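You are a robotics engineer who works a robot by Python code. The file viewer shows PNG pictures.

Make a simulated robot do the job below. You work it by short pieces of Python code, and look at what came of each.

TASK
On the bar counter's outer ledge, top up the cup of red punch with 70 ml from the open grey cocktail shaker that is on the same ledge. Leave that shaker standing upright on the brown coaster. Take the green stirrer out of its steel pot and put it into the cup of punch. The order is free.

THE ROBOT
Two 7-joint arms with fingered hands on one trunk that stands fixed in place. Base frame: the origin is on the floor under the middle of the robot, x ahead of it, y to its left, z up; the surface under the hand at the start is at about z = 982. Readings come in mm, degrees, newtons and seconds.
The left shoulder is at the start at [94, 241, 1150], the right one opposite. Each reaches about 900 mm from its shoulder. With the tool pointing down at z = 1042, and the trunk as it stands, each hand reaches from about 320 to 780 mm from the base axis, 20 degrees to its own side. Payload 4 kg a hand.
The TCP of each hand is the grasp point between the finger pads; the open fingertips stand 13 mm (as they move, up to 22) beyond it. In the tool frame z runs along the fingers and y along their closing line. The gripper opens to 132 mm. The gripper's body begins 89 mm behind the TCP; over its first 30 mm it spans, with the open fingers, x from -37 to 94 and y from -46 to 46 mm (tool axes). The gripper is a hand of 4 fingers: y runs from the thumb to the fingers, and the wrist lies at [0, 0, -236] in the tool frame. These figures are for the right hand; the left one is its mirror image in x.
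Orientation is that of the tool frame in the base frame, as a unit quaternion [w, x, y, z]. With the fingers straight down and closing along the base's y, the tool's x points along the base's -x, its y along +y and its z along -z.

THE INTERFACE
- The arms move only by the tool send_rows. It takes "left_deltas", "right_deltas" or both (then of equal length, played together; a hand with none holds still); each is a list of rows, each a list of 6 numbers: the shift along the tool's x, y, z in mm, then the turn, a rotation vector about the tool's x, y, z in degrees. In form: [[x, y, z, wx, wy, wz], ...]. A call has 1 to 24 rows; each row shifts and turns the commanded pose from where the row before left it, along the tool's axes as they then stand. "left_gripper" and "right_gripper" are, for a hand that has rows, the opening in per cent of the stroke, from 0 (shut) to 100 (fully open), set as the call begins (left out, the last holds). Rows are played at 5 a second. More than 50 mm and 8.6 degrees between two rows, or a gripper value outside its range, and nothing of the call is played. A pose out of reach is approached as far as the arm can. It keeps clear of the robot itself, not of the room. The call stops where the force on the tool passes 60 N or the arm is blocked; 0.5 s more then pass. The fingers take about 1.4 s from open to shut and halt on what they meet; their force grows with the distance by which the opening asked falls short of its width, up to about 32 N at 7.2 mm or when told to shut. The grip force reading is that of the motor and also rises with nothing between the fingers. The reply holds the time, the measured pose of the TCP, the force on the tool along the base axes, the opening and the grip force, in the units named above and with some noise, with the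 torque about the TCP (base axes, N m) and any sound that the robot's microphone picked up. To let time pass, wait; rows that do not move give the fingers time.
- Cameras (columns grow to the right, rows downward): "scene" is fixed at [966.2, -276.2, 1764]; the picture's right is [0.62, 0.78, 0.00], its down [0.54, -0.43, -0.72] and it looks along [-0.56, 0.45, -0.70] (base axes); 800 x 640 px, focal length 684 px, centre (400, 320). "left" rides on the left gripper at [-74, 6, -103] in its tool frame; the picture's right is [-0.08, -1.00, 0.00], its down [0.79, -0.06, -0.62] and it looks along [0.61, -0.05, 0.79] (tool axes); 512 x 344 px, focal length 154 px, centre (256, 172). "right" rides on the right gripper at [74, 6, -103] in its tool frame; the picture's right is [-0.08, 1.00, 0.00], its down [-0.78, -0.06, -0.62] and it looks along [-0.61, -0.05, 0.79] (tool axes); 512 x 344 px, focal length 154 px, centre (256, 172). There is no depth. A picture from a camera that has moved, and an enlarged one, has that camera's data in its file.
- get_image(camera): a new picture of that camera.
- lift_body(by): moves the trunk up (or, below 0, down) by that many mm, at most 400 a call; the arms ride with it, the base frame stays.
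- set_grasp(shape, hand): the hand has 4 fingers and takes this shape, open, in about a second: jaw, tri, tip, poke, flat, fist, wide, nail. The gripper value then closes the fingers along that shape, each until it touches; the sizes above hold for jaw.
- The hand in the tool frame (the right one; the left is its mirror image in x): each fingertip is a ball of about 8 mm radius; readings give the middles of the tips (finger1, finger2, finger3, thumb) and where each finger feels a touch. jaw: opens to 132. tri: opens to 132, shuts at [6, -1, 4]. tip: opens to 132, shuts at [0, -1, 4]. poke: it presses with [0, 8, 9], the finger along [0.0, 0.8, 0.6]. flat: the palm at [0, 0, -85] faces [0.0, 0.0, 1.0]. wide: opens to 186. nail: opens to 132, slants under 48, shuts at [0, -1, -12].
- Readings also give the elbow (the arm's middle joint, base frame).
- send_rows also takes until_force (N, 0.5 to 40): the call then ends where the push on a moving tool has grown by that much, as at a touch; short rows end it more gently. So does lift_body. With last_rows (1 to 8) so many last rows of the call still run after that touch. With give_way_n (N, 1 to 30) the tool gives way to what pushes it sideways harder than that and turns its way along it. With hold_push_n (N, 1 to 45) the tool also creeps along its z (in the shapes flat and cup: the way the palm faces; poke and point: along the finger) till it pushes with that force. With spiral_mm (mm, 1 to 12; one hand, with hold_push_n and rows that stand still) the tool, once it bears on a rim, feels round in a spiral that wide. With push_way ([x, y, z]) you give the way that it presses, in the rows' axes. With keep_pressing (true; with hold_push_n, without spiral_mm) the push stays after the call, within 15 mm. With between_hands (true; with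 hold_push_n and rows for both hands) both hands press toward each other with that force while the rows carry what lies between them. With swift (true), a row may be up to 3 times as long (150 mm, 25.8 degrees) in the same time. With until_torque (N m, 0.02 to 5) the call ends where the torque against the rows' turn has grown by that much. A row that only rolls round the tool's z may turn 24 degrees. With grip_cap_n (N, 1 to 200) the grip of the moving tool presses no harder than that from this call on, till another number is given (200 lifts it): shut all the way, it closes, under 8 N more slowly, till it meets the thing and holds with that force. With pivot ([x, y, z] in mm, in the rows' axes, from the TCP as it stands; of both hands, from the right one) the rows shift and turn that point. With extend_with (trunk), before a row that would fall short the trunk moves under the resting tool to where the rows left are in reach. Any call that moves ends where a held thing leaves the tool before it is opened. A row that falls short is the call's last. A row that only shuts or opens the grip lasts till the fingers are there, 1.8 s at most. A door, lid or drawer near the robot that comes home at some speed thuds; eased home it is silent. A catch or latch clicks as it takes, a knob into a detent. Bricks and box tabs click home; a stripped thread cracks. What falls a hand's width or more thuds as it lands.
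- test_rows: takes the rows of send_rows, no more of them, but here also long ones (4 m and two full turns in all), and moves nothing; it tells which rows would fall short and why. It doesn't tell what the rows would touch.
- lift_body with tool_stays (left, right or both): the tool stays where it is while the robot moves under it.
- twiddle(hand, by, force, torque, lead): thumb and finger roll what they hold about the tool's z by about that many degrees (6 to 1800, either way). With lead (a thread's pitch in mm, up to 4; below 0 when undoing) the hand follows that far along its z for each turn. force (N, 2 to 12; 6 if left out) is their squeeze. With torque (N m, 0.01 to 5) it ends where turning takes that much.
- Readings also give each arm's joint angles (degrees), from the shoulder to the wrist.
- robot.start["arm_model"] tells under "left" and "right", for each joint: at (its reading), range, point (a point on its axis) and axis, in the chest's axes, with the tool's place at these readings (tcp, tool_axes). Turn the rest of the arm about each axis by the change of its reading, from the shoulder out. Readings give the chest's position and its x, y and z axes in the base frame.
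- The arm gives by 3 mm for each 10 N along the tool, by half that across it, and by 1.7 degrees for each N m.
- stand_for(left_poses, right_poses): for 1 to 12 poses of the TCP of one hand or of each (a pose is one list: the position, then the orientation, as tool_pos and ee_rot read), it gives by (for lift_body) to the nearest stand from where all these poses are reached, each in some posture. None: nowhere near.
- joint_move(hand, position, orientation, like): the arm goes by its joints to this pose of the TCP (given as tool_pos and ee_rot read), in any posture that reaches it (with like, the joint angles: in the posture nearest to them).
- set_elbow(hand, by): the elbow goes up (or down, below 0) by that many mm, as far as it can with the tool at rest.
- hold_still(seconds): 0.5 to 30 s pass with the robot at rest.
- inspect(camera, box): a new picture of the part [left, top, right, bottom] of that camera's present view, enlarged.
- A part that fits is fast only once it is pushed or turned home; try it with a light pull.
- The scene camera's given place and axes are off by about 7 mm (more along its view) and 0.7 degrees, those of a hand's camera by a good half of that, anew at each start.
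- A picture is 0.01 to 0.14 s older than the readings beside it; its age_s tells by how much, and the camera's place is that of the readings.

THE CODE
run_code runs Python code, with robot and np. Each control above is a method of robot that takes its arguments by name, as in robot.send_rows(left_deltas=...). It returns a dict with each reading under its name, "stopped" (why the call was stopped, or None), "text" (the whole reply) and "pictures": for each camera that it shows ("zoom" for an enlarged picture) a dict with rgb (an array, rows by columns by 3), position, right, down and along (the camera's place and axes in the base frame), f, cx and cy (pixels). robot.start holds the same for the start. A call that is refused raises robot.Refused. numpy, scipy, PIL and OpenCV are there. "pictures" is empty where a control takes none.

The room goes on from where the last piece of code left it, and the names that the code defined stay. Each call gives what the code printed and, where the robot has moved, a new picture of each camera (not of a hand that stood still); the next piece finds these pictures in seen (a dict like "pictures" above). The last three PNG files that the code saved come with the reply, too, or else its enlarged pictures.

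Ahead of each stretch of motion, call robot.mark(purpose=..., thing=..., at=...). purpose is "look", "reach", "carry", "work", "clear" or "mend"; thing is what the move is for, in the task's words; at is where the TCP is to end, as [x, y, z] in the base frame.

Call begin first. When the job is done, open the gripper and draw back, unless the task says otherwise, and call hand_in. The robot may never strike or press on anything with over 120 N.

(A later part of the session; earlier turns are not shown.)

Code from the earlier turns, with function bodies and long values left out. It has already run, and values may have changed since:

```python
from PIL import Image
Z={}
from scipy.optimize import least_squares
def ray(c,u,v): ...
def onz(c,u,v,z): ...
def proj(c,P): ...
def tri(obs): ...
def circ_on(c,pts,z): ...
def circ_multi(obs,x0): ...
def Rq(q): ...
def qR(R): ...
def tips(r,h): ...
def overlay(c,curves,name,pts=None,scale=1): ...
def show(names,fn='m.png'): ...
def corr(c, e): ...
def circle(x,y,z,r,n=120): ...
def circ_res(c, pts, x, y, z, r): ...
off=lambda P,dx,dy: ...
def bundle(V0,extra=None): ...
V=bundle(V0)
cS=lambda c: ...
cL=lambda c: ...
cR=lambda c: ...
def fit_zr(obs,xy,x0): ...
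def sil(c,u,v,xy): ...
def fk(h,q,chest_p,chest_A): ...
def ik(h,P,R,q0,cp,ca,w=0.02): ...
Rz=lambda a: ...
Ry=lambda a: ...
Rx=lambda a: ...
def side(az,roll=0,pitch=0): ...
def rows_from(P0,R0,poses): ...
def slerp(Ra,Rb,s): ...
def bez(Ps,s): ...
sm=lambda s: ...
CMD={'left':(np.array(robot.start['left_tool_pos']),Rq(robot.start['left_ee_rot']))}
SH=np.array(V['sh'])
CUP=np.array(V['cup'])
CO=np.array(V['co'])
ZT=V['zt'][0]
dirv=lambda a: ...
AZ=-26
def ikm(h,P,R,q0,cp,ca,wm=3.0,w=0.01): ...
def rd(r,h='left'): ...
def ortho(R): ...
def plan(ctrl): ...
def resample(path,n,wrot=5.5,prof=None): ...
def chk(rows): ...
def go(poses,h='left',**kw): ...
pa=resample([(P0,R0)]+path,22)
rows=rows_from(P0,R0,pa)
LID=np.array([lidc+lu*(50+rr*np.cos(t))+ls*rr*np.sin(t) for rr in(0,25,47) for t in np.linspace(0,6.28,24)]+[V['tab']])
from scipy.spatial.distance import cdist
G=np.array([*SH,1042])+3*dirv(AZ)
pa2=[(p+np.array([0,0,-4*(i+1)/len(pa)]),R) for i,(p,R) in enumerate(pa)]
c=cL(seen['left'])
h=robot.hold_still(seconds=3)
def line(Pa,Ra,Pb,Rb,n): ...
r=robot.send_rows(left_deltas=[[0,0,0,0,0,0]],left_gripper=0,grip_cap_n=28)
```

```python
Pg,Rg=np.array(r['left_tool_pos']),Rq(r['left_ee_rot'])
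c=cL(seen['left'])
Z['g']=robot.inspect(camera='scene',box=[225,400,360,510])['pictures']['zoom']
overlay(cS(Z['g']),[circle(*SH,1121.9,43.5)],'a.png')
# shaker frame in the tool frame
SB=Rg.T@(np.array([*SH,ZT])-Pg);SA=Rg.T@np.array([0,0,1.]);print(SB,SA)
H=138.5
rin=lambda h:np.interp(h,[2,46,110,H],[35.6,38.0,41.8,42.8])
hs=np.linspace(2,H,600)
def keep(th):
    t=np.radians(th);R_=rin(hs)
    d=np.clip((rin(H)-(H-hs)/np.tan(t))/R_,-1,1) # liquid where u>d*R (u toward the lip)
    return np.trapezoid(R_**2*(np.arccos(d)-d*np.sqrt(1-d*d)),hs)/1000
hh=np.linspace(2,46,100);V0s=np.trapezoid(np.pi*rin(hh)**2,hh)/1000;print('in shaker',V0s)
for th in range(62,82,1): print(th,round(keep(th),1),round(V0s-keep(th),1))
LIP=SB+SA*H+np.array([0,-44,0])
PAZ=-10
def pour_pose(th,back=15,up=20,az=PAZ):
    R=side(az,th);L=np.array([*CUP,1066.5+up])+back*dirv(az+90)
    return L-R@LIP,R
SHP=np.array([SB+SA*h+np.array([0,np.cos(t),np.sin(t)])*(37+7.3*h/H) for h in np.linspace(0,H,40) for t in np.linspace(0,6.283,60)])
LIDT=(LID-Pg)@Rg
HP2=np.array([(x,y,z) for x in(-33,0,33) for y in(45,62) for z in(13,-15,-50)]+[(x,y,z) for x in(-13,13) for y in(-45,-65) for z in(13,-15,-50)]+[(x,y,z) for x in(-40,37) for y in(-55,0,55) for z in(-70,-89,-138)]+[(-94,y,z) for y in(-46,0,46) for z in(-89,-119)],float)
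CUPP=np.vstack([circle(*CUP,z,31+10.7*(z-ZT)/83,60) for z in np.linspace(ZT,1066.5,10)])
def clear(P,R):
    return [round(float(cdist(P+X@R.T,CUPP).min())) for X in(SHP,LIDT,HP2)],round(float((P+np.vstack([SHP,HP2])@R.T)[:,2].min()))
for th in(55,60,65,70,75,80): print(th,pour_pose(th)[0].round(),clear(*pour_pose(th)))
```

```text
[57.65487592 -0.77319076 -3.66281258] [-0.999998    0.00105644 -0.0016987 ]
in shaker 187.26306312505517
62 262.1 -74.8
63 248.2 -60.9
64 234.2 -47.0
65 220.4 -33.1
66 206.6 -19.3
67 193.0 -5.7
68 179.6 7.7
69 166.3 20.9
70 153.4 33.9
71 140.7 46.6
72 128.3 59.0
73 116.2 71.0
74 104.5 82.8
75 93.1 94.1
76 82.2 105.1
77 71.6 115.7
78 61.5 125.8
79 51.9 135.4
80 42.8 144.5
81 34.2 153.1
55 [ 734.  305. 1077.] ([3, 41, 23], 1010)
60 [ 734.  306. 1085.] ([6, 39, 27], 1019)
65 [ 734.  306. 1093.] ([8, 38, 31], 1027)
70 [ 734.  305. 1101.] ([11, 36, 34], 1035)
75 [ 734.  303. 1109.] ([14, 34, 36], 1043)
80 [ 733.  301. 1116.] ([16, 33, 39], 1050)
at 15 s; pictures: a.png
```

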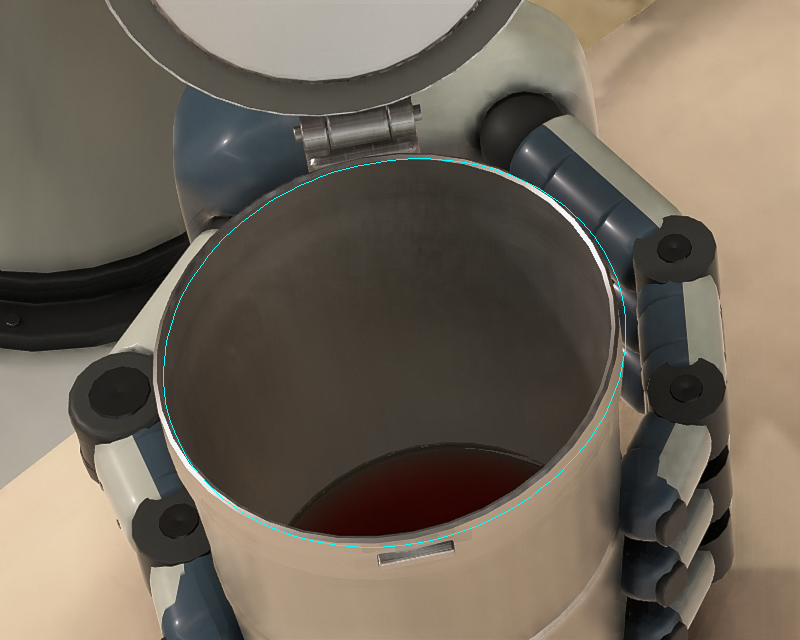

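```python
Pa,Ra=CMD['left'];Pe,Re=pour_pose(55,back=19,up=29)
dense=[]
for s in np.linspace(0,1,80):
    P=bez([Pa,Pa+[0,0,110],(540,160,1125),(650,400,1125),Pe],s)
    dense.append((P,side(AZ+(PAZ-AZ)*sm((s-.1)/.7),55*sm((s-.45)/.55))))
carry=resample(dense,24,wrot=3.0)
for P,R in carry: print(P.round(),round(np.degrees(np.arccos(-R[2,0]))),clear(P,R))
rows=rows_from(Pa,Ra,carry);chk(rows)
print(robot.test_rows(left_deltas=rows)['text'])
print(robot.test_rows(left_deltas=rows_from(Pa,Ra,carry[1::2]+[pour_pose(80)]))['text'])
```

```text
[ 551. -109. 1046.] 0 ([267, 292, 246], 988)
[ 550. -107. 1057.] 0 ([266, 295, 244], 999)
[ 550.  -99. 1072.] 0 ([260, 295, 237], 1015)
[ 551.  -82. 1088.] 0 ([246, 290, 222], 1031)
[ 552.  -57. 1101.] 0 ([225, 280, 199], 1043)
[ 554.  -28. 1110.] 0 ([200, 268, 173], 1052)
code18:8: RuntimeWarning: invalid value encountered in arccos
  for P,R in carry: print(P.round(),round(np.degrees(np.arccos(-R[2,0]))),clear(P,R))
Traceback (most recent call last):
  File "code18", line 8, in <module>
    for P,R in carry: print(P.round(),round(np.degrees(np.arccos(-R[2,0]))),clear(P,R))
                                      ~~~~~^^^^^^^^^^^^^^^^^^^^^^^^^^^^^^^^
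ValueError: cannot convert float NaN to integer
at 15 s; pictures: none, as the robot has not moved
```

```python
for P,R in carry: print(P.round(),round(np.degrees(np.arccos(np.clip(-R[2,0],-1,1)))),clear(P,R))
rows=rows_from(Pa,Ra,carry);chk(rows)
print(robot.test_rows(left_deltas=rows)['text'])
print(robot.test_rows(left_deltas=rows_from(Pa,Ra,carry[1::2]+[pour_pose(80)]))['text'])
```

```text
[ 551. -109. 1046.] 0 ([267, 292, 246], 988)
[ 550. -107. 1057.] 0 ([266, 295, 244], 999)
[ 550.  -99. 1072.] 0 ([260, 295, 237], 1015)
[ 551.  -82. 1088.] 0 ([246, 290, 222], 1031)
[ 552.  -57. 1101.] 0 ([225, 280, 199], 1043)
[ 554.  -28. 1110.] 0 ([200, 268, 173], 1052)
[ 557.    3. 1116.] 0 ([174, 255, 147], 1058)
[ 561.   35. 1120.] 0 ([148, 242, 122], 1062)
[ 566.   66. 1122.] 0 ([122, 230, 100], 1065)
[ 572.   97. 1124.] 0 ([98, 218, 81], 1066)
[ 579.  128. 1124.] 0 ([76, 209, 67], 1066)
[ 587.  159. 1124.] 2 ([55, 201, 61], 1065)
[ 596.  188. 1123.] 6 ([40, 194, 62], 1062)
[ 605.  215. 1122.] 10 ([31, 187, 67], 1058)
[ 616.  240. 1120.] 15 ([31, 178, 57], 1054)
[ 628.  264. 1118.] 21 ([36, 168, 43], 1050)
[ 642.  285. 1115.] 28 ([44, 155, 33], 1046)
[ 657.  304. 1112.] 35 ([49, 139, 31], 1043)
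[ 674.  319. 1107.] 42 ([49, 119, 28], 1039)
[ 692.  326. 1102.] 48 ([43, 98, 31], 1035)
[ 710.  325. 1096.] 52 ([32, 75, 33], 1030)
[ 724.  319. 1090.] 54 ([21, 59, 31], 1024)
[ 732.  312. 1087.] 55 ([15, 51, 28], 1021)
[ 735.  309. 1086.] 55 ([12, 49, 26], 1019)
max step 31.9 7.0 24
every row is in reach
left fingertips at the last pose, as now bent (base frame): [[741.0, 315.0, 1136.0], [744.0, 333.0, 1122.0], [747.0, 351.0, 1108.0], [733.0, 283.0, 1049.0]]
every row is in reach
left fingertips at the last pose, as now bent (base frame): [[736.0, 285.0, 1165.0], [740.0, 307.0, 1160.0], [744.0, 330.0, 1155.0], [735.0, 293.0, 1072.0]]
at 15 s; pictures: scene
```

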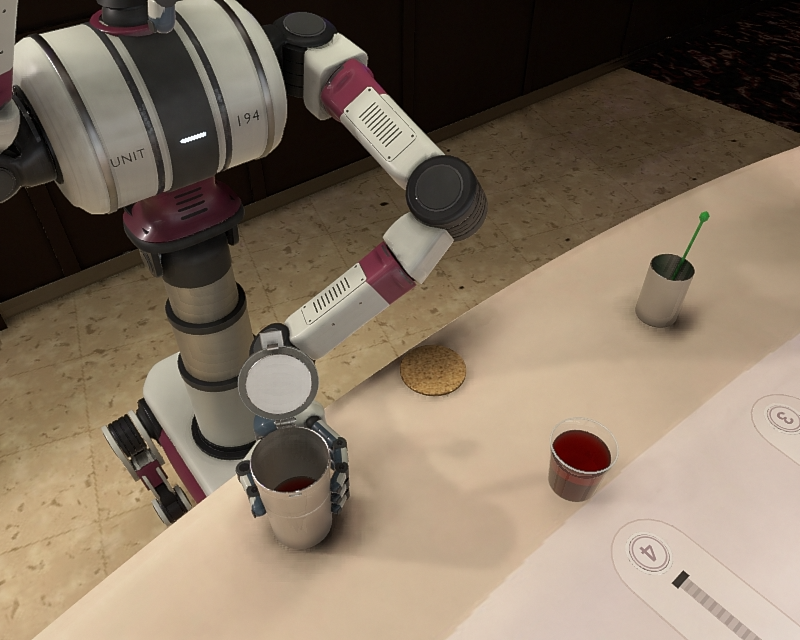

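```python
carry2=[(P+np.array([0,0,8*sm((i-8)/15)]),R) for i,(P,R) in enumerate(carry)]
robot.mark(purpose='carry',thing='open grey cocktail shaker',at=[float(x) for x in carry2[-1][0]])
r=go(carry2);rd(r);print(r.get('left_touch'),r['left_fingertips'])
def sh_curves(r,hh=(H,)):
    P,R=np.array(r['left_tool_pos']),Rq(r['left_ee_rot']);t=np.linspace(0,2*np.pi,90)
    return [P+(SB+SA*h+np.stack([0*t,np.cos(t),np.sin(t)],1)*(36.2+7.3*h/H))@R.T for h in hh]
Z['p0']=robot.inspect(camera='scene',box=[520,320,720,500])['pictures']['zoom']
overlay(cS(Z['p0']),sh_curves(r)+[circle(*CUP,1065.5,40.5)],'a.png')
```

```text
max step 31.9 7.0 24
t 20.5 stopped None
  tool_pos [735.4, 310.3, 1095.4]
  ee_rot [0.653, 0.379, 0.597, 0.271]
  wrist_force [0.4, -0.2, -3.8]
  moment [0.05, -0.06, 0.0]
  opening 70.1
  gripper_force 27.5
  joint angles [100.4, 40.4, 31.2, 89.1, -41.9, 56.4, 14.4]
  elbow [323.1, 448.2, 1335.4]
  chest [29.2, 0.7, 1313.3] [[1.0, 0.0, -0.0009], [0.0, 1.0, -0.0002], [0.0009, 0.0002, 1.0]]
[[-23.4, 37.3, 3.8], [0.1, 36.7, 3.1], [23.4, 36.0, 4.1], [0.1, -40.2, -1.1]] [[-23.3, 44.1, 5.4], [-0.3, 42.3, 4.4], [23.1, 41.1, 5.2], [-0.4, -45.4, 3.6]]
at 21 s; pictures: scene, left, a.png
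```

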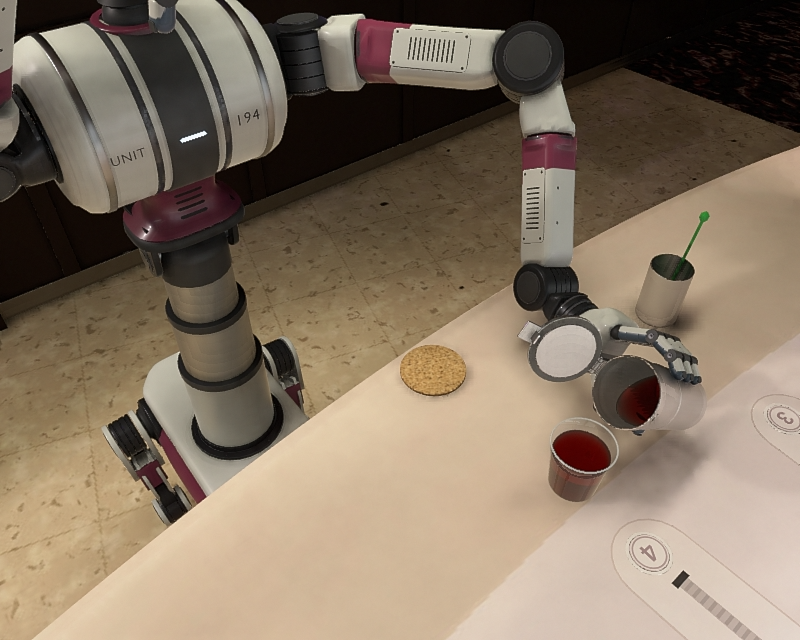

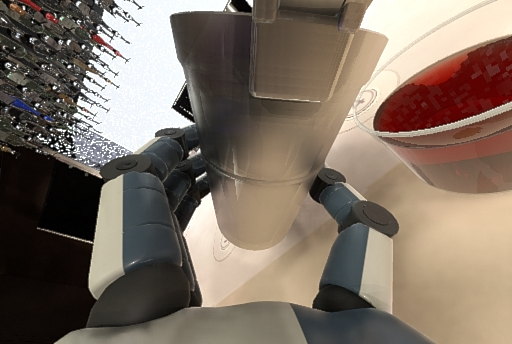

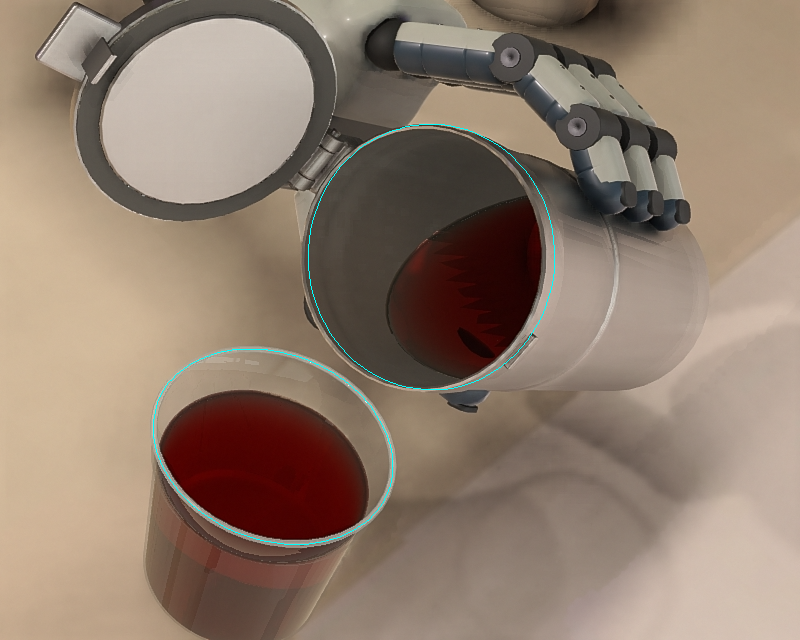

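```python
overlay(cL(seen['left']),sh_curves(r,(H,85,0))+[circle(*CUP,1065.5,40.5),circle(*CUP,1047.4,35.85),circle(*CUP,ZT,30.6)],'a.png',scale=2)
from scipy.ndimage import map_coordinates,gaussian_filter
BOX=[515,400,650,510]
def level(c,guess=1047.4,azs=np.r_[20:75:4,120:215:4],dbg=None):
    # along each azimuth, walk up the cone r(z) and find where the dark liquid ends
    c=cS(c);im=np.array(c['rgb']).astype(float);g=gaussian_filter(im[...,1],0.8);zs=np.arange(1040,1069,0.05);rr=35.85+0.107*(zs-1047.4);out=[]
    for a in azs:
        P=np.array([*CUP,0])+rr[:,None]*dirv(a)+zs[:,None]*np.array([0,0,1.]);uv=proj(c,P)
        v=map_coordinates(g,[uv[:,1],uv[:,0]],order=1);i=np.argmax(v>85) if (v>85).any() else -1
        out.append(zs[i])
    return np.array(out)
print(level(Z['cup'],azs=np.arange(80,200,6)).round(1))
Z['c1']=robot.inspect(camera='scene',box=BOX)['pictures']['zoom']
print(level(Z['c1'],azs=np.arange(80,200,6)).round(1))
Image.fromarray(Z['c1']['rgb']).save('b.png')
# rim of the shaker as seen now
rim=[(305,260),(320,192),(370,140),(425,125),(490,146),(535,200),(549,262),(535,325),(490,374),(430,391),(365,372),(322,322)]
P,R=np.array(r['left_tool_pos']),Rq(r['left_ee_rot'])
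def f(d):
    C=proj(cS(Z['p0']),sh_curves(r)[0]+R@d);C=np.array([np.interp(np.linspace(0,89,900),np.arange(90),C[:,k]) for k in(0,1)]).T
    return np.r_[cdist(np.array(rim,float),C).min(1)/3.2,d*0.2]
s=least_squares(f,np.array([0.1,0.1,0.1]),diff_step=None,x_scale=1);print(s.x,s.fun.round(1))
```

```text
[1047.6 1047.6 1047.4 1047.5 1047.4 1047.2 1047.  1047.1 1047.2 1047.5
 1047.4 1047.6 1047.6 1047.6 1047.6 1047.7 1047.8 1047.9 1047.9 1048.3]
[1047.6 1047.7 1047.5 1047.6 1047.5 1047.2 1047.1 1047.1 1047.3 1047.5
 1047.5 1047.6 1047.6 1047.7 1047.7 1047.7 1047.8 1047.9 1047.9 1048.3]
[ 0.4433496  -1.58514358 -0.98608045] [ 0.3  0.2  0.3  0.3  0.3  0.7  0.3  0.4  0.4  0.1  0.3  0.8  0.1 -0.3
 -0.2]
at 21 s; pictures: a.png, b.png
```

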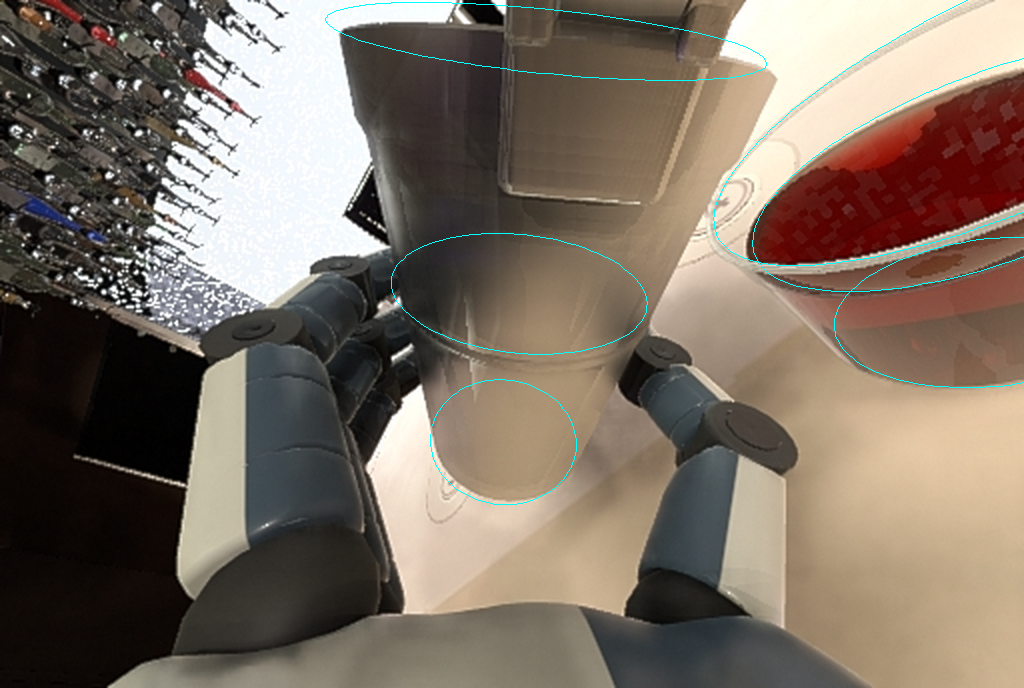

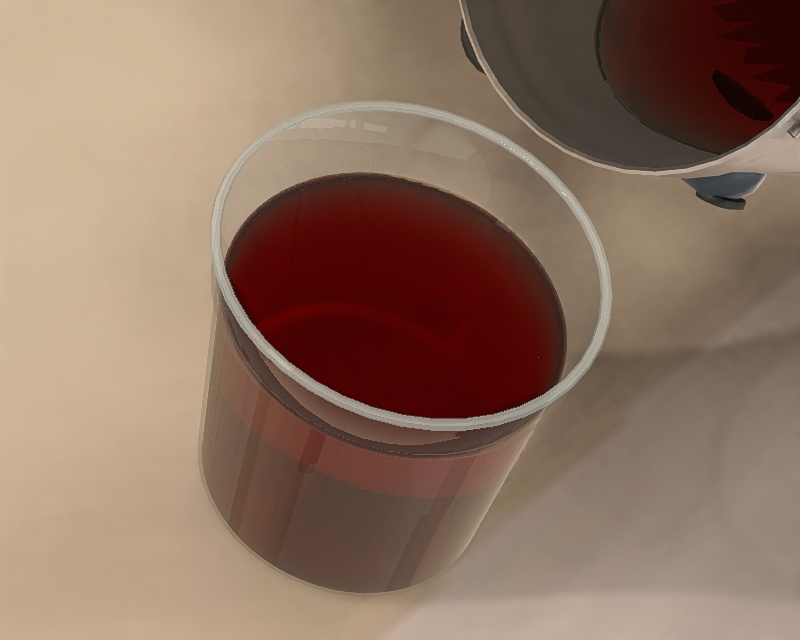

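```python
SB=SB+np.array([0.4,-1.6,-1.0]);LIP=SB+SA*H+np.array([0,-44,0])
AZS=np.arange(134,190,4)
L0=np.median(level(Z['c1'],azs=AZS));print(L0)
vol=lambda L:np.pi*(L-L0)*(36.9+0.107*(L-L0)/2)**2/1000
def meas(tag=None):
    z=robot.inspect(camera='scene',box=BOX);c=z['pictures']['zoom'];l=level(c,azs=AZS);L=np.median(l)
    print('level',round(L,2),'spread',round(l.std(),2),'ml',round(vol(L),1));return c,L
ths=[56,58,60.3,62.5,64.3,65.6,66.5,67.1,67.6,68.1,68.5,68.9,69.3,69.6,69.85,70]
def pp(th): 
    u=sm((th-55)/12);return pour_pose(th,back=19-5*u,up=37-16*u)
print([clear(*pp(t))[0][0] for t in ths])
robot.mark(purpose='work',thing='open grey cocktail shaker',at=[float(x) for x in pp(73)[0]])
r=go([pp(t) for t in ths]);rd(r)
tilt=lambda r:np.degrees(np.arccos(-Rq(r['left_ee_rot'])[2,0]))
print('tilt',tilt(r))
c1,L=meas()
r=robot.hold_still(seconds=1.0);c2,L=meas()
show([c1['rgb'],c2['rgb']],'a.png')
```

```text
1047.699999999993
[21, 20, 17, 14, 12, 12, 12, 12, 12, 12, 13, 13, 13, 13, 13, 13]
max step 3.1 2.3 16
t 24.0 stopped None
  tool_pos [734.6, 303.9, 1104.5]
  ee_rot [0.612, 0.455, 0.541, 0.355]
  wrist_force [0.9, 0.3, -3.7]
  moment [0.0, -0.03, 0.01]
  opening 70.1
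  gripper_force 27.6
  joint angles [103.6, 37.6, 26.7, 90.3, -39.6, 58.4, 1.3]
  elbow [327.5, 438.8, 1354.5]
  chest [29.2, 0.7, 1313.3] [[1.0, 0.0, -0.0008], [0.0, 1.0, -0.0001], [0.0008, 0.0001, 1.0]]
tilt 70.18155700135841
level 1048.42 spread 0.31 ml 3.1
level 1050.0 spread 0.32 ml 9.9
at 25 s; pictures: scene, left, a.png
```

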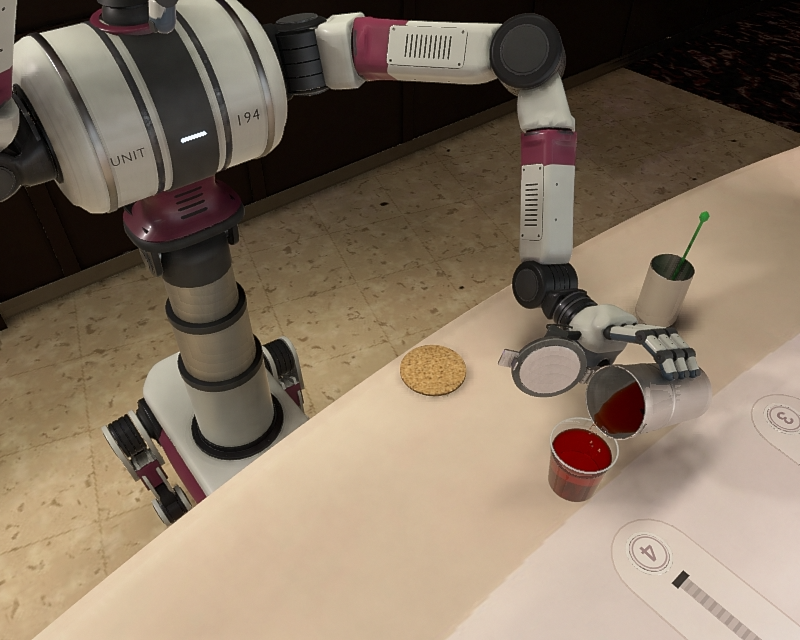

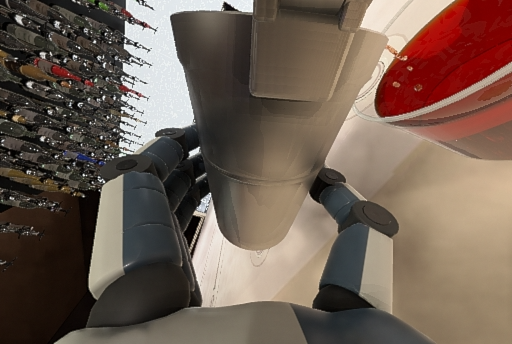

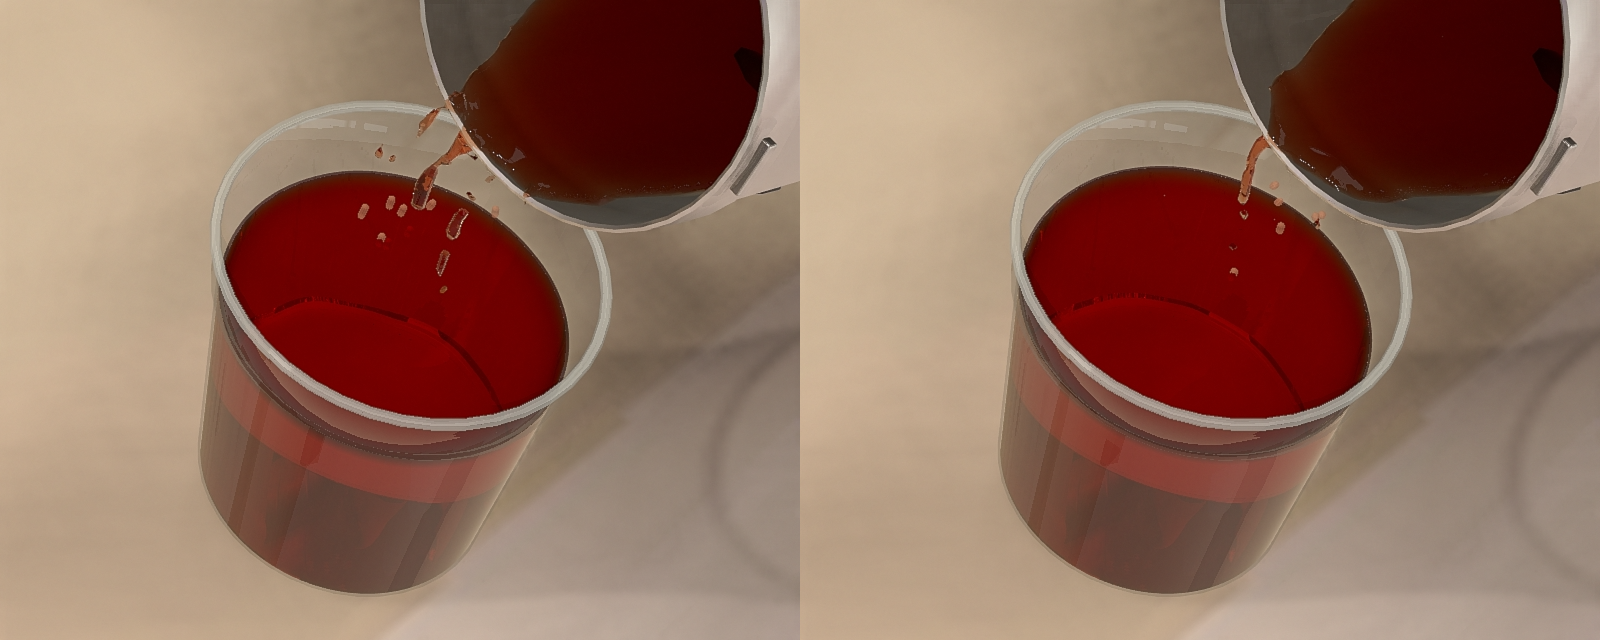

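```python
th=70.0;log=[]
c,L=meas();ims=[c['rgb']]
while vol(L)<40 and th<73.5:
    d=0.8 if vol(L)<30 else 0.5
    r=go([pp(th+d*k/4) for k in(1,2,3,4)]);th+=d
    c,L=meas();log.append((r['t'],th,round(tilt(r),2),round(vol(L),1)));ims.append(c['rgb'])
print(log)
show(ims[-2:],'a.png')
```

```text
level 1052.35 spread 0.69 ml 20.2
max step 0.3 0.2 4
level 1052.6 spread 0.66 ml 21.3
max step 0.3 0.2 4
level 1053.75 spread 0.87 ml 26.3
max step 0.3 0.2 4
level 1056.4 spread 0.63 ml 38.2
max step 0.2 0.1 4
level 1058.3 spread 0.67 ml 46.7
[(29.2, 70.8, np.float64(70.7), np.float64(21.3)), (30.3, 71.6, np.float64(71.68), np.float64(26.3)), (31.6, 72.39999999999999, np.float64(72.48), np.float64(38.2)), (32.7, 72.89999999999999, np.float64(73.1), np.float64(46.7))]
at 33 s; pictures: scene, left, a.png
```

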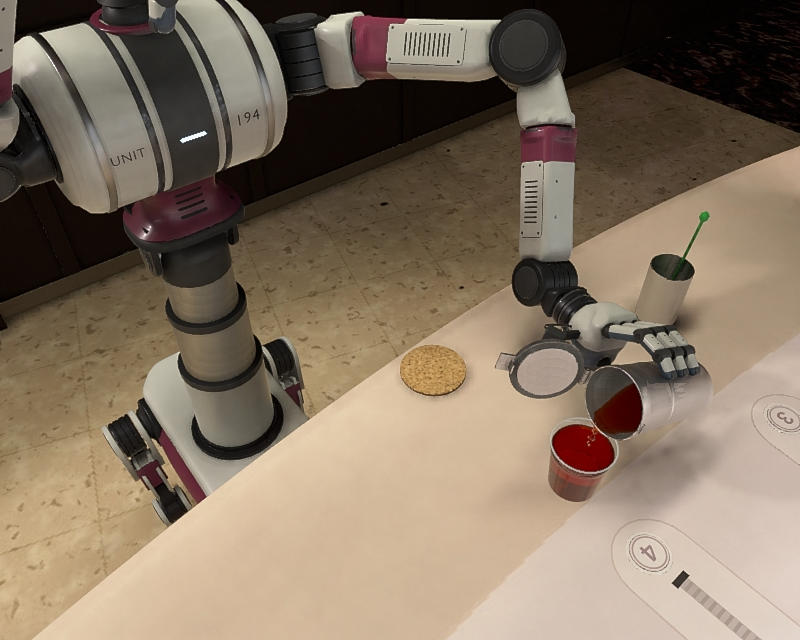

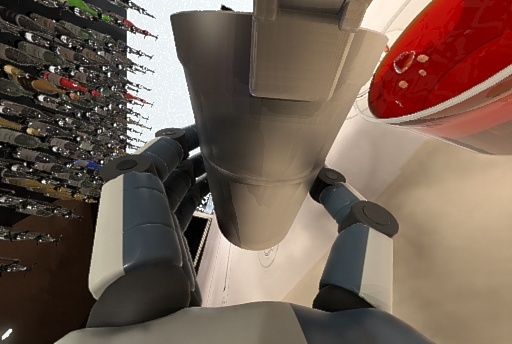

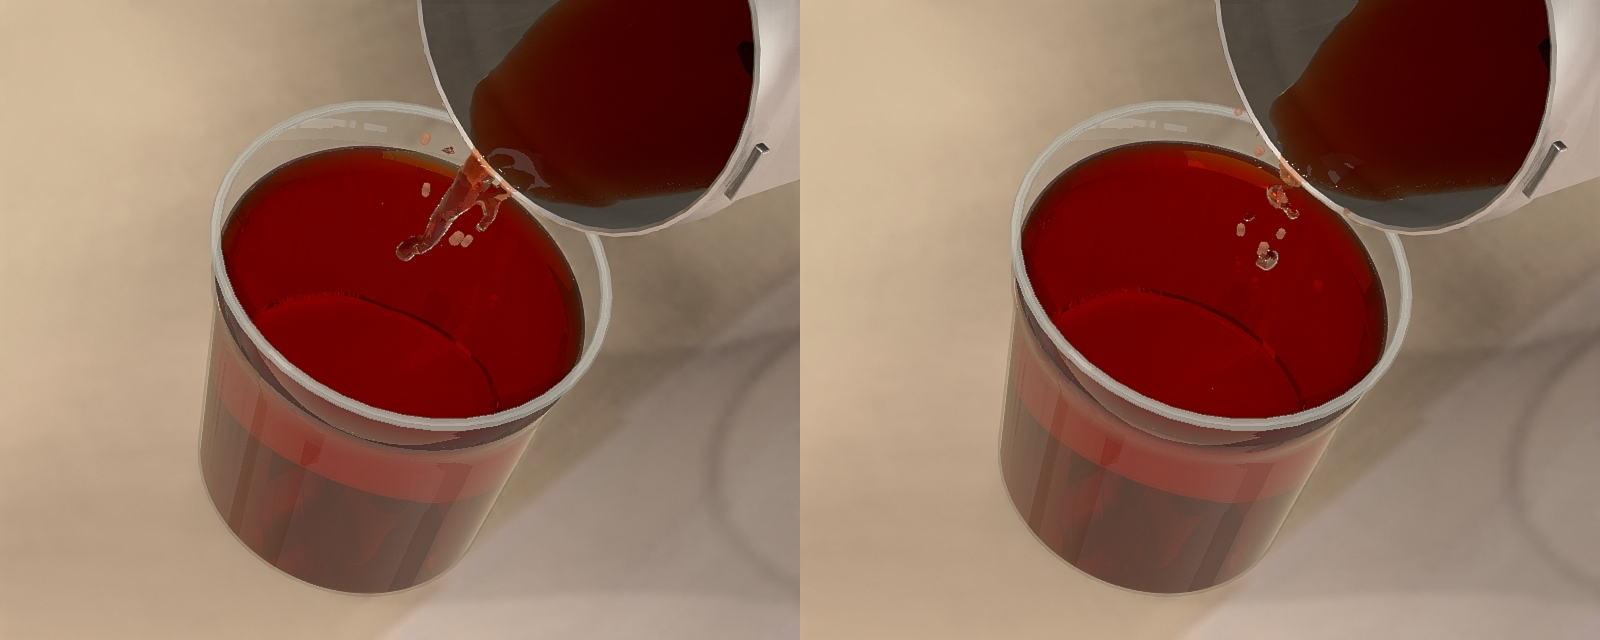

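```python
def edge_pts(c,azs,thr=70):
    cc=cS(c);g=gaussian_filter(np.array(c['rgb']).astype(float)[...,1],0.7);pts=[]
    for a in azs:
        rr=np.arange(25,42,0.02);uv=proj(cc,np.array([*CUP,1060])+rr[:,None]*dirv(a))
        v=map_coordinates(g,[uv[:,1],uv[:,0]],order=1)
        if (v>thr).any() and v[0]<thr: pts.append(uv[np.argmax(v>thr)])
    return np.array(pts)
def level2(c,azs=np.r_[22:52:3,122:208:3],name=None):
    pts=edge_pts(c,azs)
    s=least_squares(lambda q:circ_res(cS(c),pts,*CUP,q[0],q[1]),[1055,37],loss='soft_l1',f_scale=0.2)
    if name: overlay(cS(c),[circle(*CUP,*s.x)],name)
    return s.x.round(2),s.fun.std().round(2)
cA,L=meas()
print(level2(cA,name='a.png'))
for c in (Z['cup'],Z['c1'],c1,c2): print(level2(c,azs=np.r_[35:52:3,122:196:3]))
for im in ims: print(level2({**cA,'rgb':im},azs=np.r_[30:52:3,122:200:3]))
cB,L=meas();print(level2(cB))
Image.fromarray(cB['rgb']).save('b.png')
```

```text
level 1061.0 spread 0.66 ml 59.1
(array([1058.13,   38.98]), np.float64(1.16))
(array([1046.64,   36.3 ]), np.float64(0.11))
(array([1046.42,   36.45]), np.float64(0.12))
(array([1046.99,   36.67]), np.float64(0.43))
(array([1048.36,   36.96]), np.float64(0.05))
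(array([1048.46,   38.41]), np.float64(0.2))
(array([1048.5 ,   38.57]), np.float64(0.16))
(array([1049.09,   39.15]), np.float64(0.17))
(array([1053.31,   38.61]), np.float64(0.15))
(array([1055.22,   38.75]), np.float64(0.06))
level 1061.35 spread 0.66 ml 60.7
(array([1058.58,   39.  ]), np.float64(0.08))
at 37 s; pictures: a.png, b.png
```

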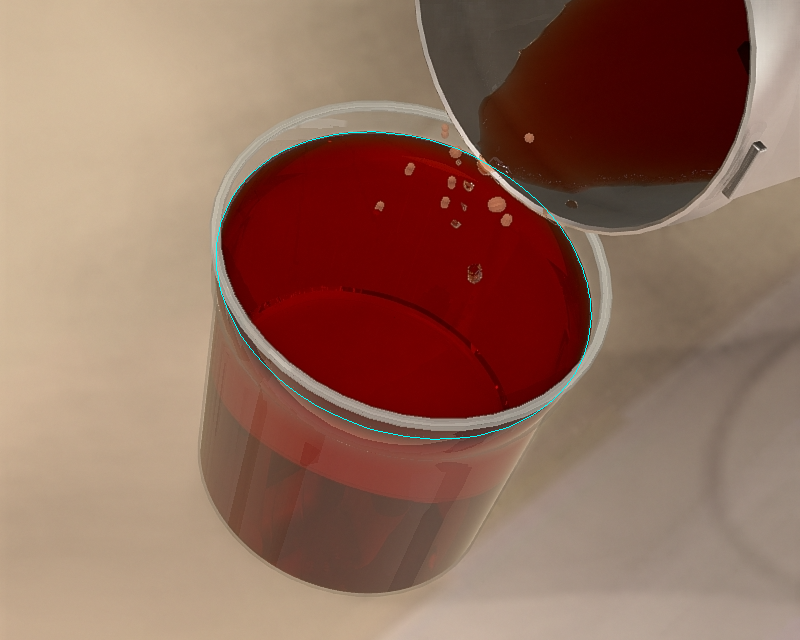

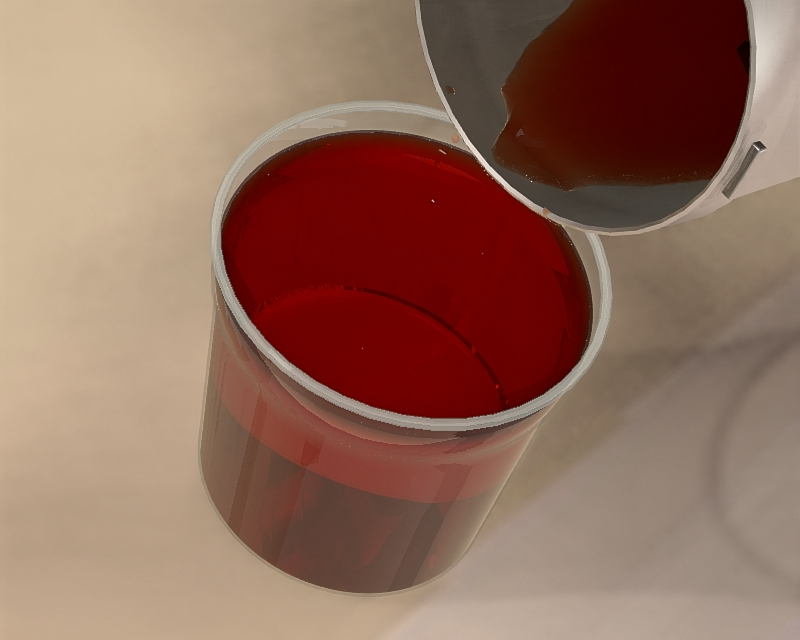

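```python
def vol2(z):
    zz=np.linspace(1046.5,z,200);rr=np.interp(zz,[1046.5,1048.5,1051.5,1058.6,1066],[36.4,37,38.4,39.0,39.55])+0.15
    return np.trapezoid(np.pi*rr**2,zz)/1000
def level3(c,azs=np.r_[24:48:3,128:196:3]):
    pts=edge_pts(c,azs)
    s=least_squares(lambda q:circ_res(cS(c),pts,*CUP,q[0],39.0+0.075*(q[0]-1058.6)),[1060],loss='soft_l1',f_scale=0.2);return s.x[0]
def meas3():
    z=robot.inspect(camera='scene',box=BOX);c=z['pictures']['zoom'];L=level3(c);print('z',round(L,2),'ml',round(vol2(L),1));return c,vol2(L)
c,v=meas3();print('th',th)
d=min(1.15,(69.5-v)/11.9)
r=go([pp(th+d*k/5) for k in range(1,6)]);th+=d;print(tilt(r))
ims=[];vs=[]
for i in range(6):
    c,v=meas3();ims.append(c['rgb']);vs.append(v)
    if v>68.5 or (i>=3 and v-vs[-2]<0.3): break
    r=robot.hold_still(seconds=0.5)
if v>68.0:
    r=go([pp(th-x) for x in (0.8,2.4,4.6,7,9,10)]);th-=10;print('tipped back');c,v=meas3();ims.append(c['rgb'])
show(ims[-2:],'a.png');print(r['t'],th)
```

```text
z 1058.59 ml 55.6
th 72.89999999999999
max step 0.4 0.2 5
73.77691437277839
z 1058.73 ml 56.3
z 1059.38 ml 59.4
z 1059.89 ml 62.0
z 1060.12 ml 63.1
z 1060.35 ml 64.2
z 1060.49 ml 64.8
43.1 74.05
at 43 s; pictures: scene, a.png
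```

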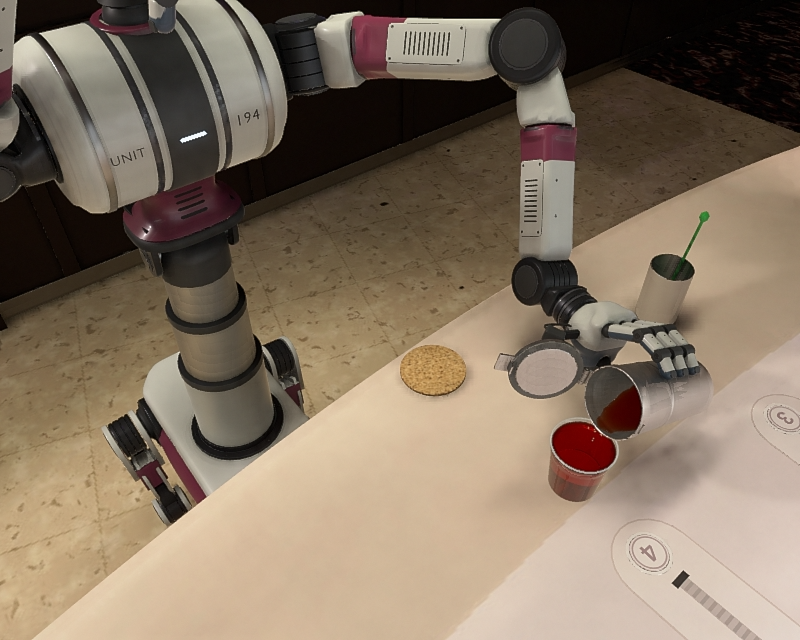

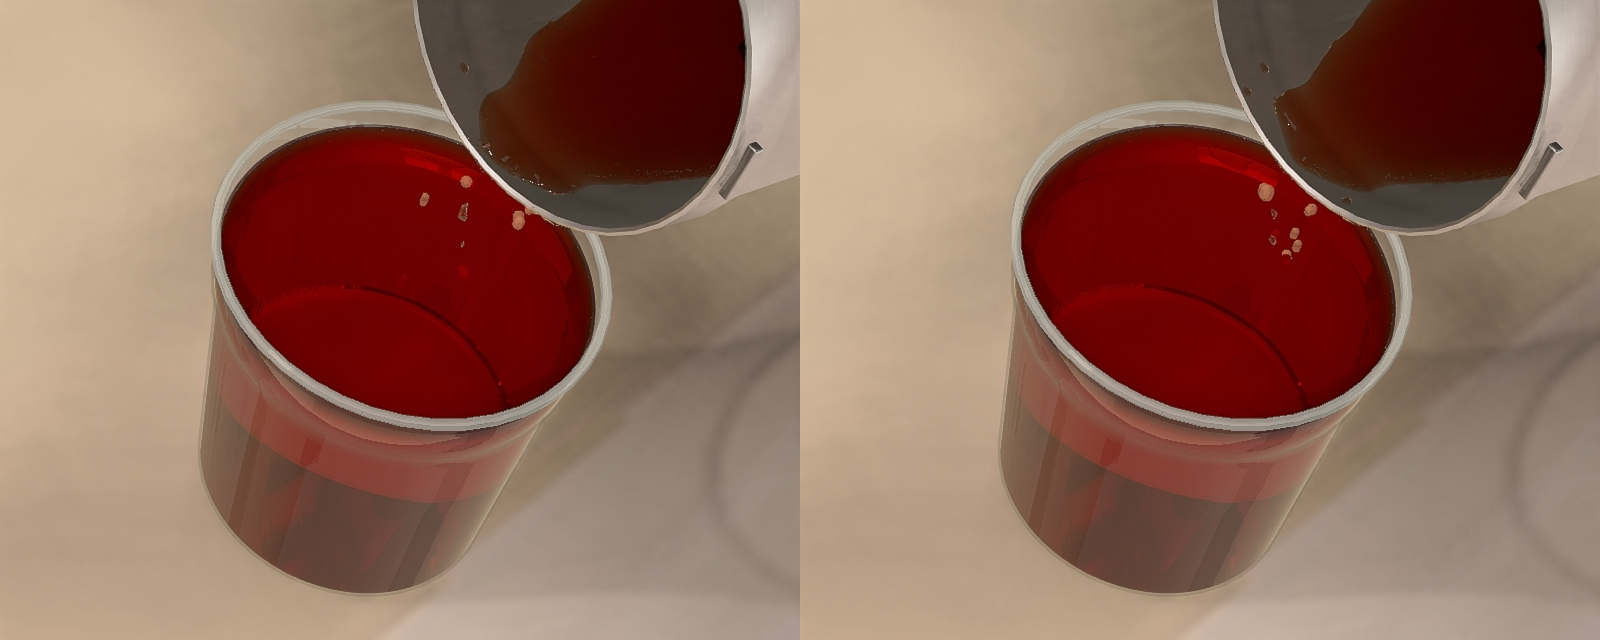

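```python
c,v=meas3();print(level2(c));ims=[c['rgb']];vs=[v]
if v<68.6:
    d=min(0.4,(70.5-v)/11.9)
    r=go([pp(th+d*k/2) for k in (1,2)]);th+=d;print(tilt(r))
    for i in range(6):
        c,v=meas3();ims.append(c['rgb']);vs.append(v)
        if v>69.0 or (i>=3 and v-vs[-2]<0.25): break
        r=robot.hold_still(seconds=0.5)
if v>68.3:
    r=go([pp(th-x) for x in (0.8,2.4,4.6,7,9,10)]);th-=10;print('tipped back');c,v=meas3();ims.append(c['rgb']);print(level2(c))
show(ims[-2:],'a.png');print(r['t'],th)
```

```text
z 1060.74 ml 66.0
(array([1060.72,   39.19]), np.float64(0.13))
max step 0.3 0.2 2
74.63600733016966
z 1060.93 ml 67.0
z 1061.44 ml 69.4
max step 3.9 2.4 6
tipped back
z 1061.92 ml 71.8
(array([1061.97,   39.24]), np.float64(0.14))
47.7 64.4239843061998
at 48 s; pictures: scene, left, a.png
```

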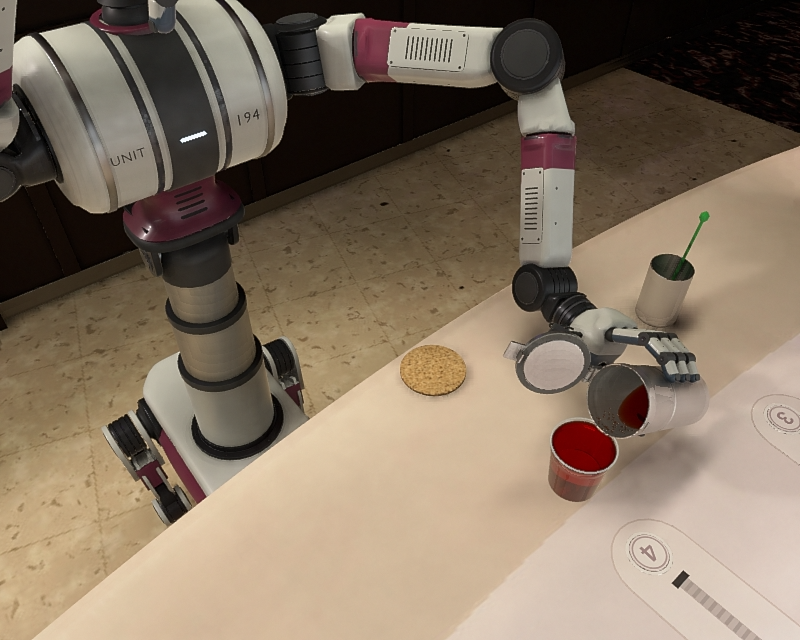

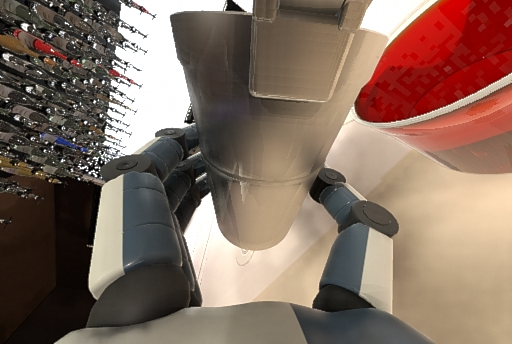

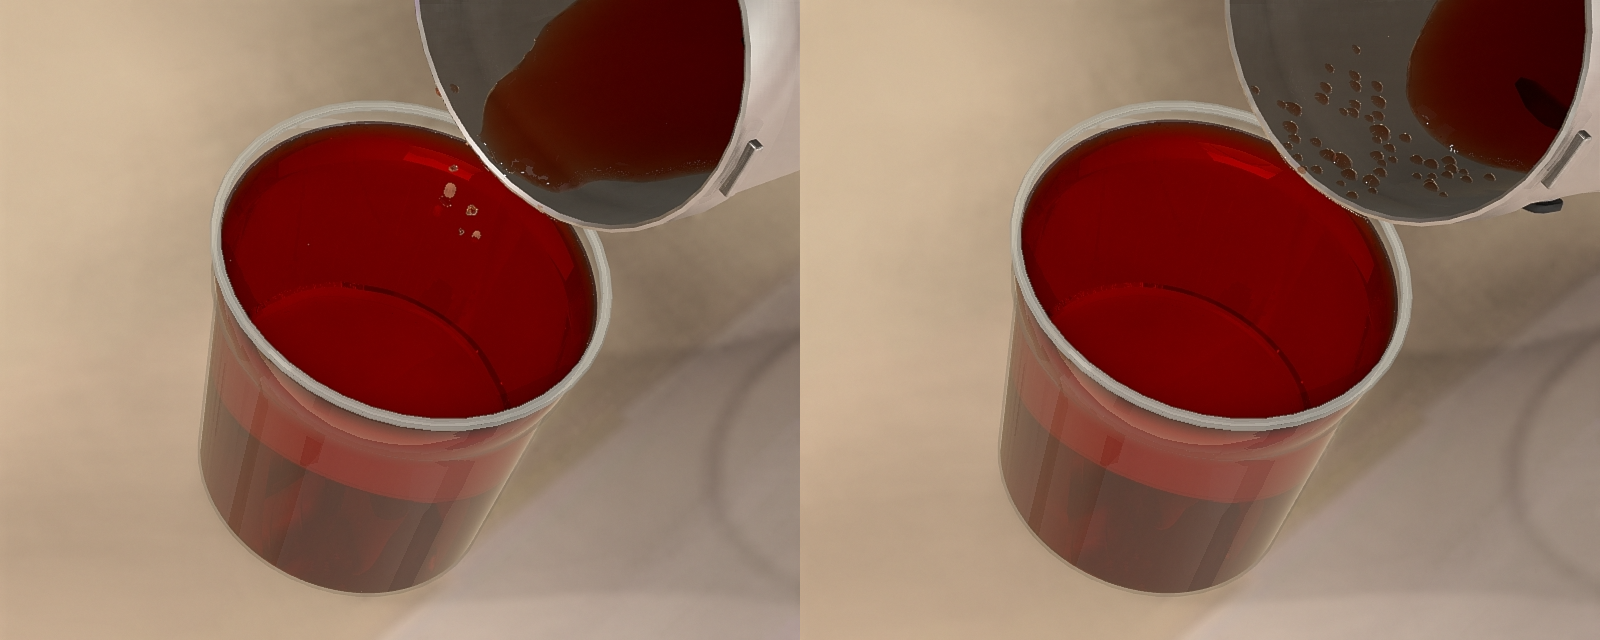

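```python
Pa,Ra=CMD['left'];CAZ=-40
Rc=side(CAZ);Pc=np.array([*CO,V['co_z'][0]])-Rc@(SB+np.array([0,0.8,0.5]));print(Pc)
dense=[]
for s in np.linspace(0,1,80):
    P=bez([Pa,Pa+[-10,70,45],(600,330,1130),Pc+[10,5,80],Pc+[0,0,7]],s)
    dense.append((P,side(PAZ+(CAZ-PAZ)*sm((s-.2)/.7),th*(1-np.sin(np.pi/2*min(1,s/.6))))))
back=resample(dense,22,wrot=3.0)
for P,R in back: print(P.round(),round(np.degrees(np.arccos(np.clip(-R[2,0],-1,1)))),clear(P,R))
rows=rows_from(Pa,Ra,back);chk(rows)
print(robot.test_rows(left_deltas=rows_from(Pa,Ra,back+[(Pc,Rc),(Pc-75*dirv(CAZ),Rc)]))['text'])
```

```text
[ 456.33949963  179.75643424 1045.9333318 ]
[ 735.  307. 1097.] 63 ([15, 44, 30], 1032)
[ 734.  312. 1100.] 61 ([21, 53, 31], 1034)
[ 731.  318. 1105.] 56 ([32, 67, 32], 1038)
[ 726.  325. 1110.] 50 ([45, 86, 31], 1044)
[ 718.  331. 1115.] 42 ([57, 107, 34], 1047)
[ 706.  334. 1120.] 34 ([65, 129, 40], 1051)
[ 692.  334. 1123.] 27 ([69, 149, 43], 1055)
[ 675.  331. 1125.] 20 ([70, 167, 46], 1058)
[ 656.  325. 1127.] 14 ([68, 182, 54], 1062)
[ 637.  316. 1127.] 9 ([66, 195, 66], 1064)
[ 616.  306. 1126.] 5 ([68, 206, 81], 1066)
[ 595.  293. 1125.] 2 ([73, 215, 98], 1066)
[ 575.  279. 1122.] 0 ([82, 223, 114], 1064)
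[ 554.  264. 1119.] 0 ([94, 230, 117], 1061)
[ 535.  249. 1114.] 0 ([108, 237, 122], 1057)
[ 515.  232. 1108.] 0 ([123, 245, 127], 1051)
[ 497.  216. 1101.] 0 ([139, 251, 135], 1043)
[ 480.  201. 1091.] 0 ([154, 256, 145], 1033)
[ 467.  189. 1078.] 0 ([166, 260, 155], 1021)
[ 460.  183. 1066.] 0 ([174, 261, 161], 1008)
[ 457.  180. 1056.] 0 ([176, 260, 164], 999)
[ 456.  180. 1053.] 0 ([177, 259, 165], 995)
max step 25.9 7.9 22
every row is in reach
left fingertips at the last pose, as now bent (base frame): [[431.0, 258.0, 1071.0], [430.0, 257.0, 1048.0], [429.0, 256.0, 1025.0], [372.0, 191.0, 1047.0]]
at 48 s; pictures: scene
```

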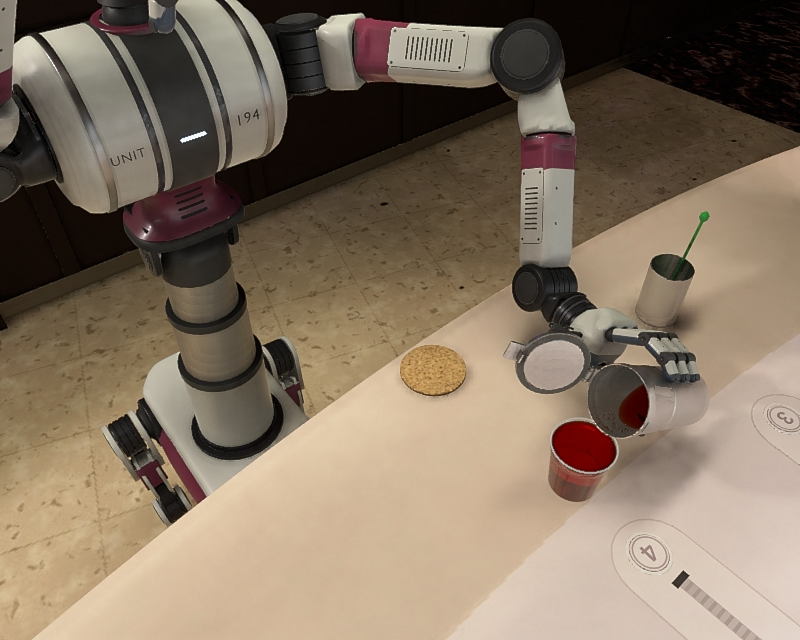

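```python
robot.mark(purpose='carry',thing='open grey cocktail shaker',at=[float(x) for x in Pc])
r=go(back);rd(r)
r=go([(Pc+[0,0,7-2*k],Rc) for k in range(1,7)],until_force=3);rd(r)
Z['set']=robot.inspect(camera='scene',box=[350,240,520,410])['pictures']['zoom']
overlay(cS(Z['set']),sh_curves(r,(H,0))+[circle(*CO,987.9,49.6)],'a.png')
```

```text
max step 25.9 7.9 22
t 53.0 stopped None
  tool_pos [457.2, 180.4, 1054.2]
  ee_rot [0.665, 0.242, 0.664, -0.241]
  wrist_force [-0.1, -0.3, -4.0]
  moment [-0.04, -0.03, -0.03]
  opening 69.9
  gripper_force 28.4
  joint angles [90.4, 63.1, 31.4, 126.1, -81.8, 56.9, 55.3]
  elbow [219.6, 541.4, 1288.8]
  chest [30.6, -0.2, 1312.2] [[1.0, 0.0, -0.0008], [0.0, 1.0, 0.0], [0.0008, 0.0, 1.0]]
max step 2.0 0.0 6
t 54.5 stopped stopped in row 5 (left hand): the force on the tool changed by as much as was asked; the commanded pose now lies on the row's line, as far along as the tool got
  tool_pos [456.9, 179.1, 1048.8]
  ee_rot [0.664, 0.242, 0.665, -0.242]
  wrist_force [-0.1, -0.2, -2.8]
  moment [0.01, 0.01, 0.02]
  opening 69.9
  gripper_force 28.0
  joint angles [89.5, 62.4, 31.5, 125.2, -82.0, 57.6, 55.6]
  elbow [222.1, 540.1, 1282.6]
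  chest [30.4, -0.2, 1312.2] [[1.0, 0.0, -0.0007], [0.0, 1.0, 0.0], [0.0007, 0.0, 1.0]]
at 54 s; pictures: scene, left, a.png
```

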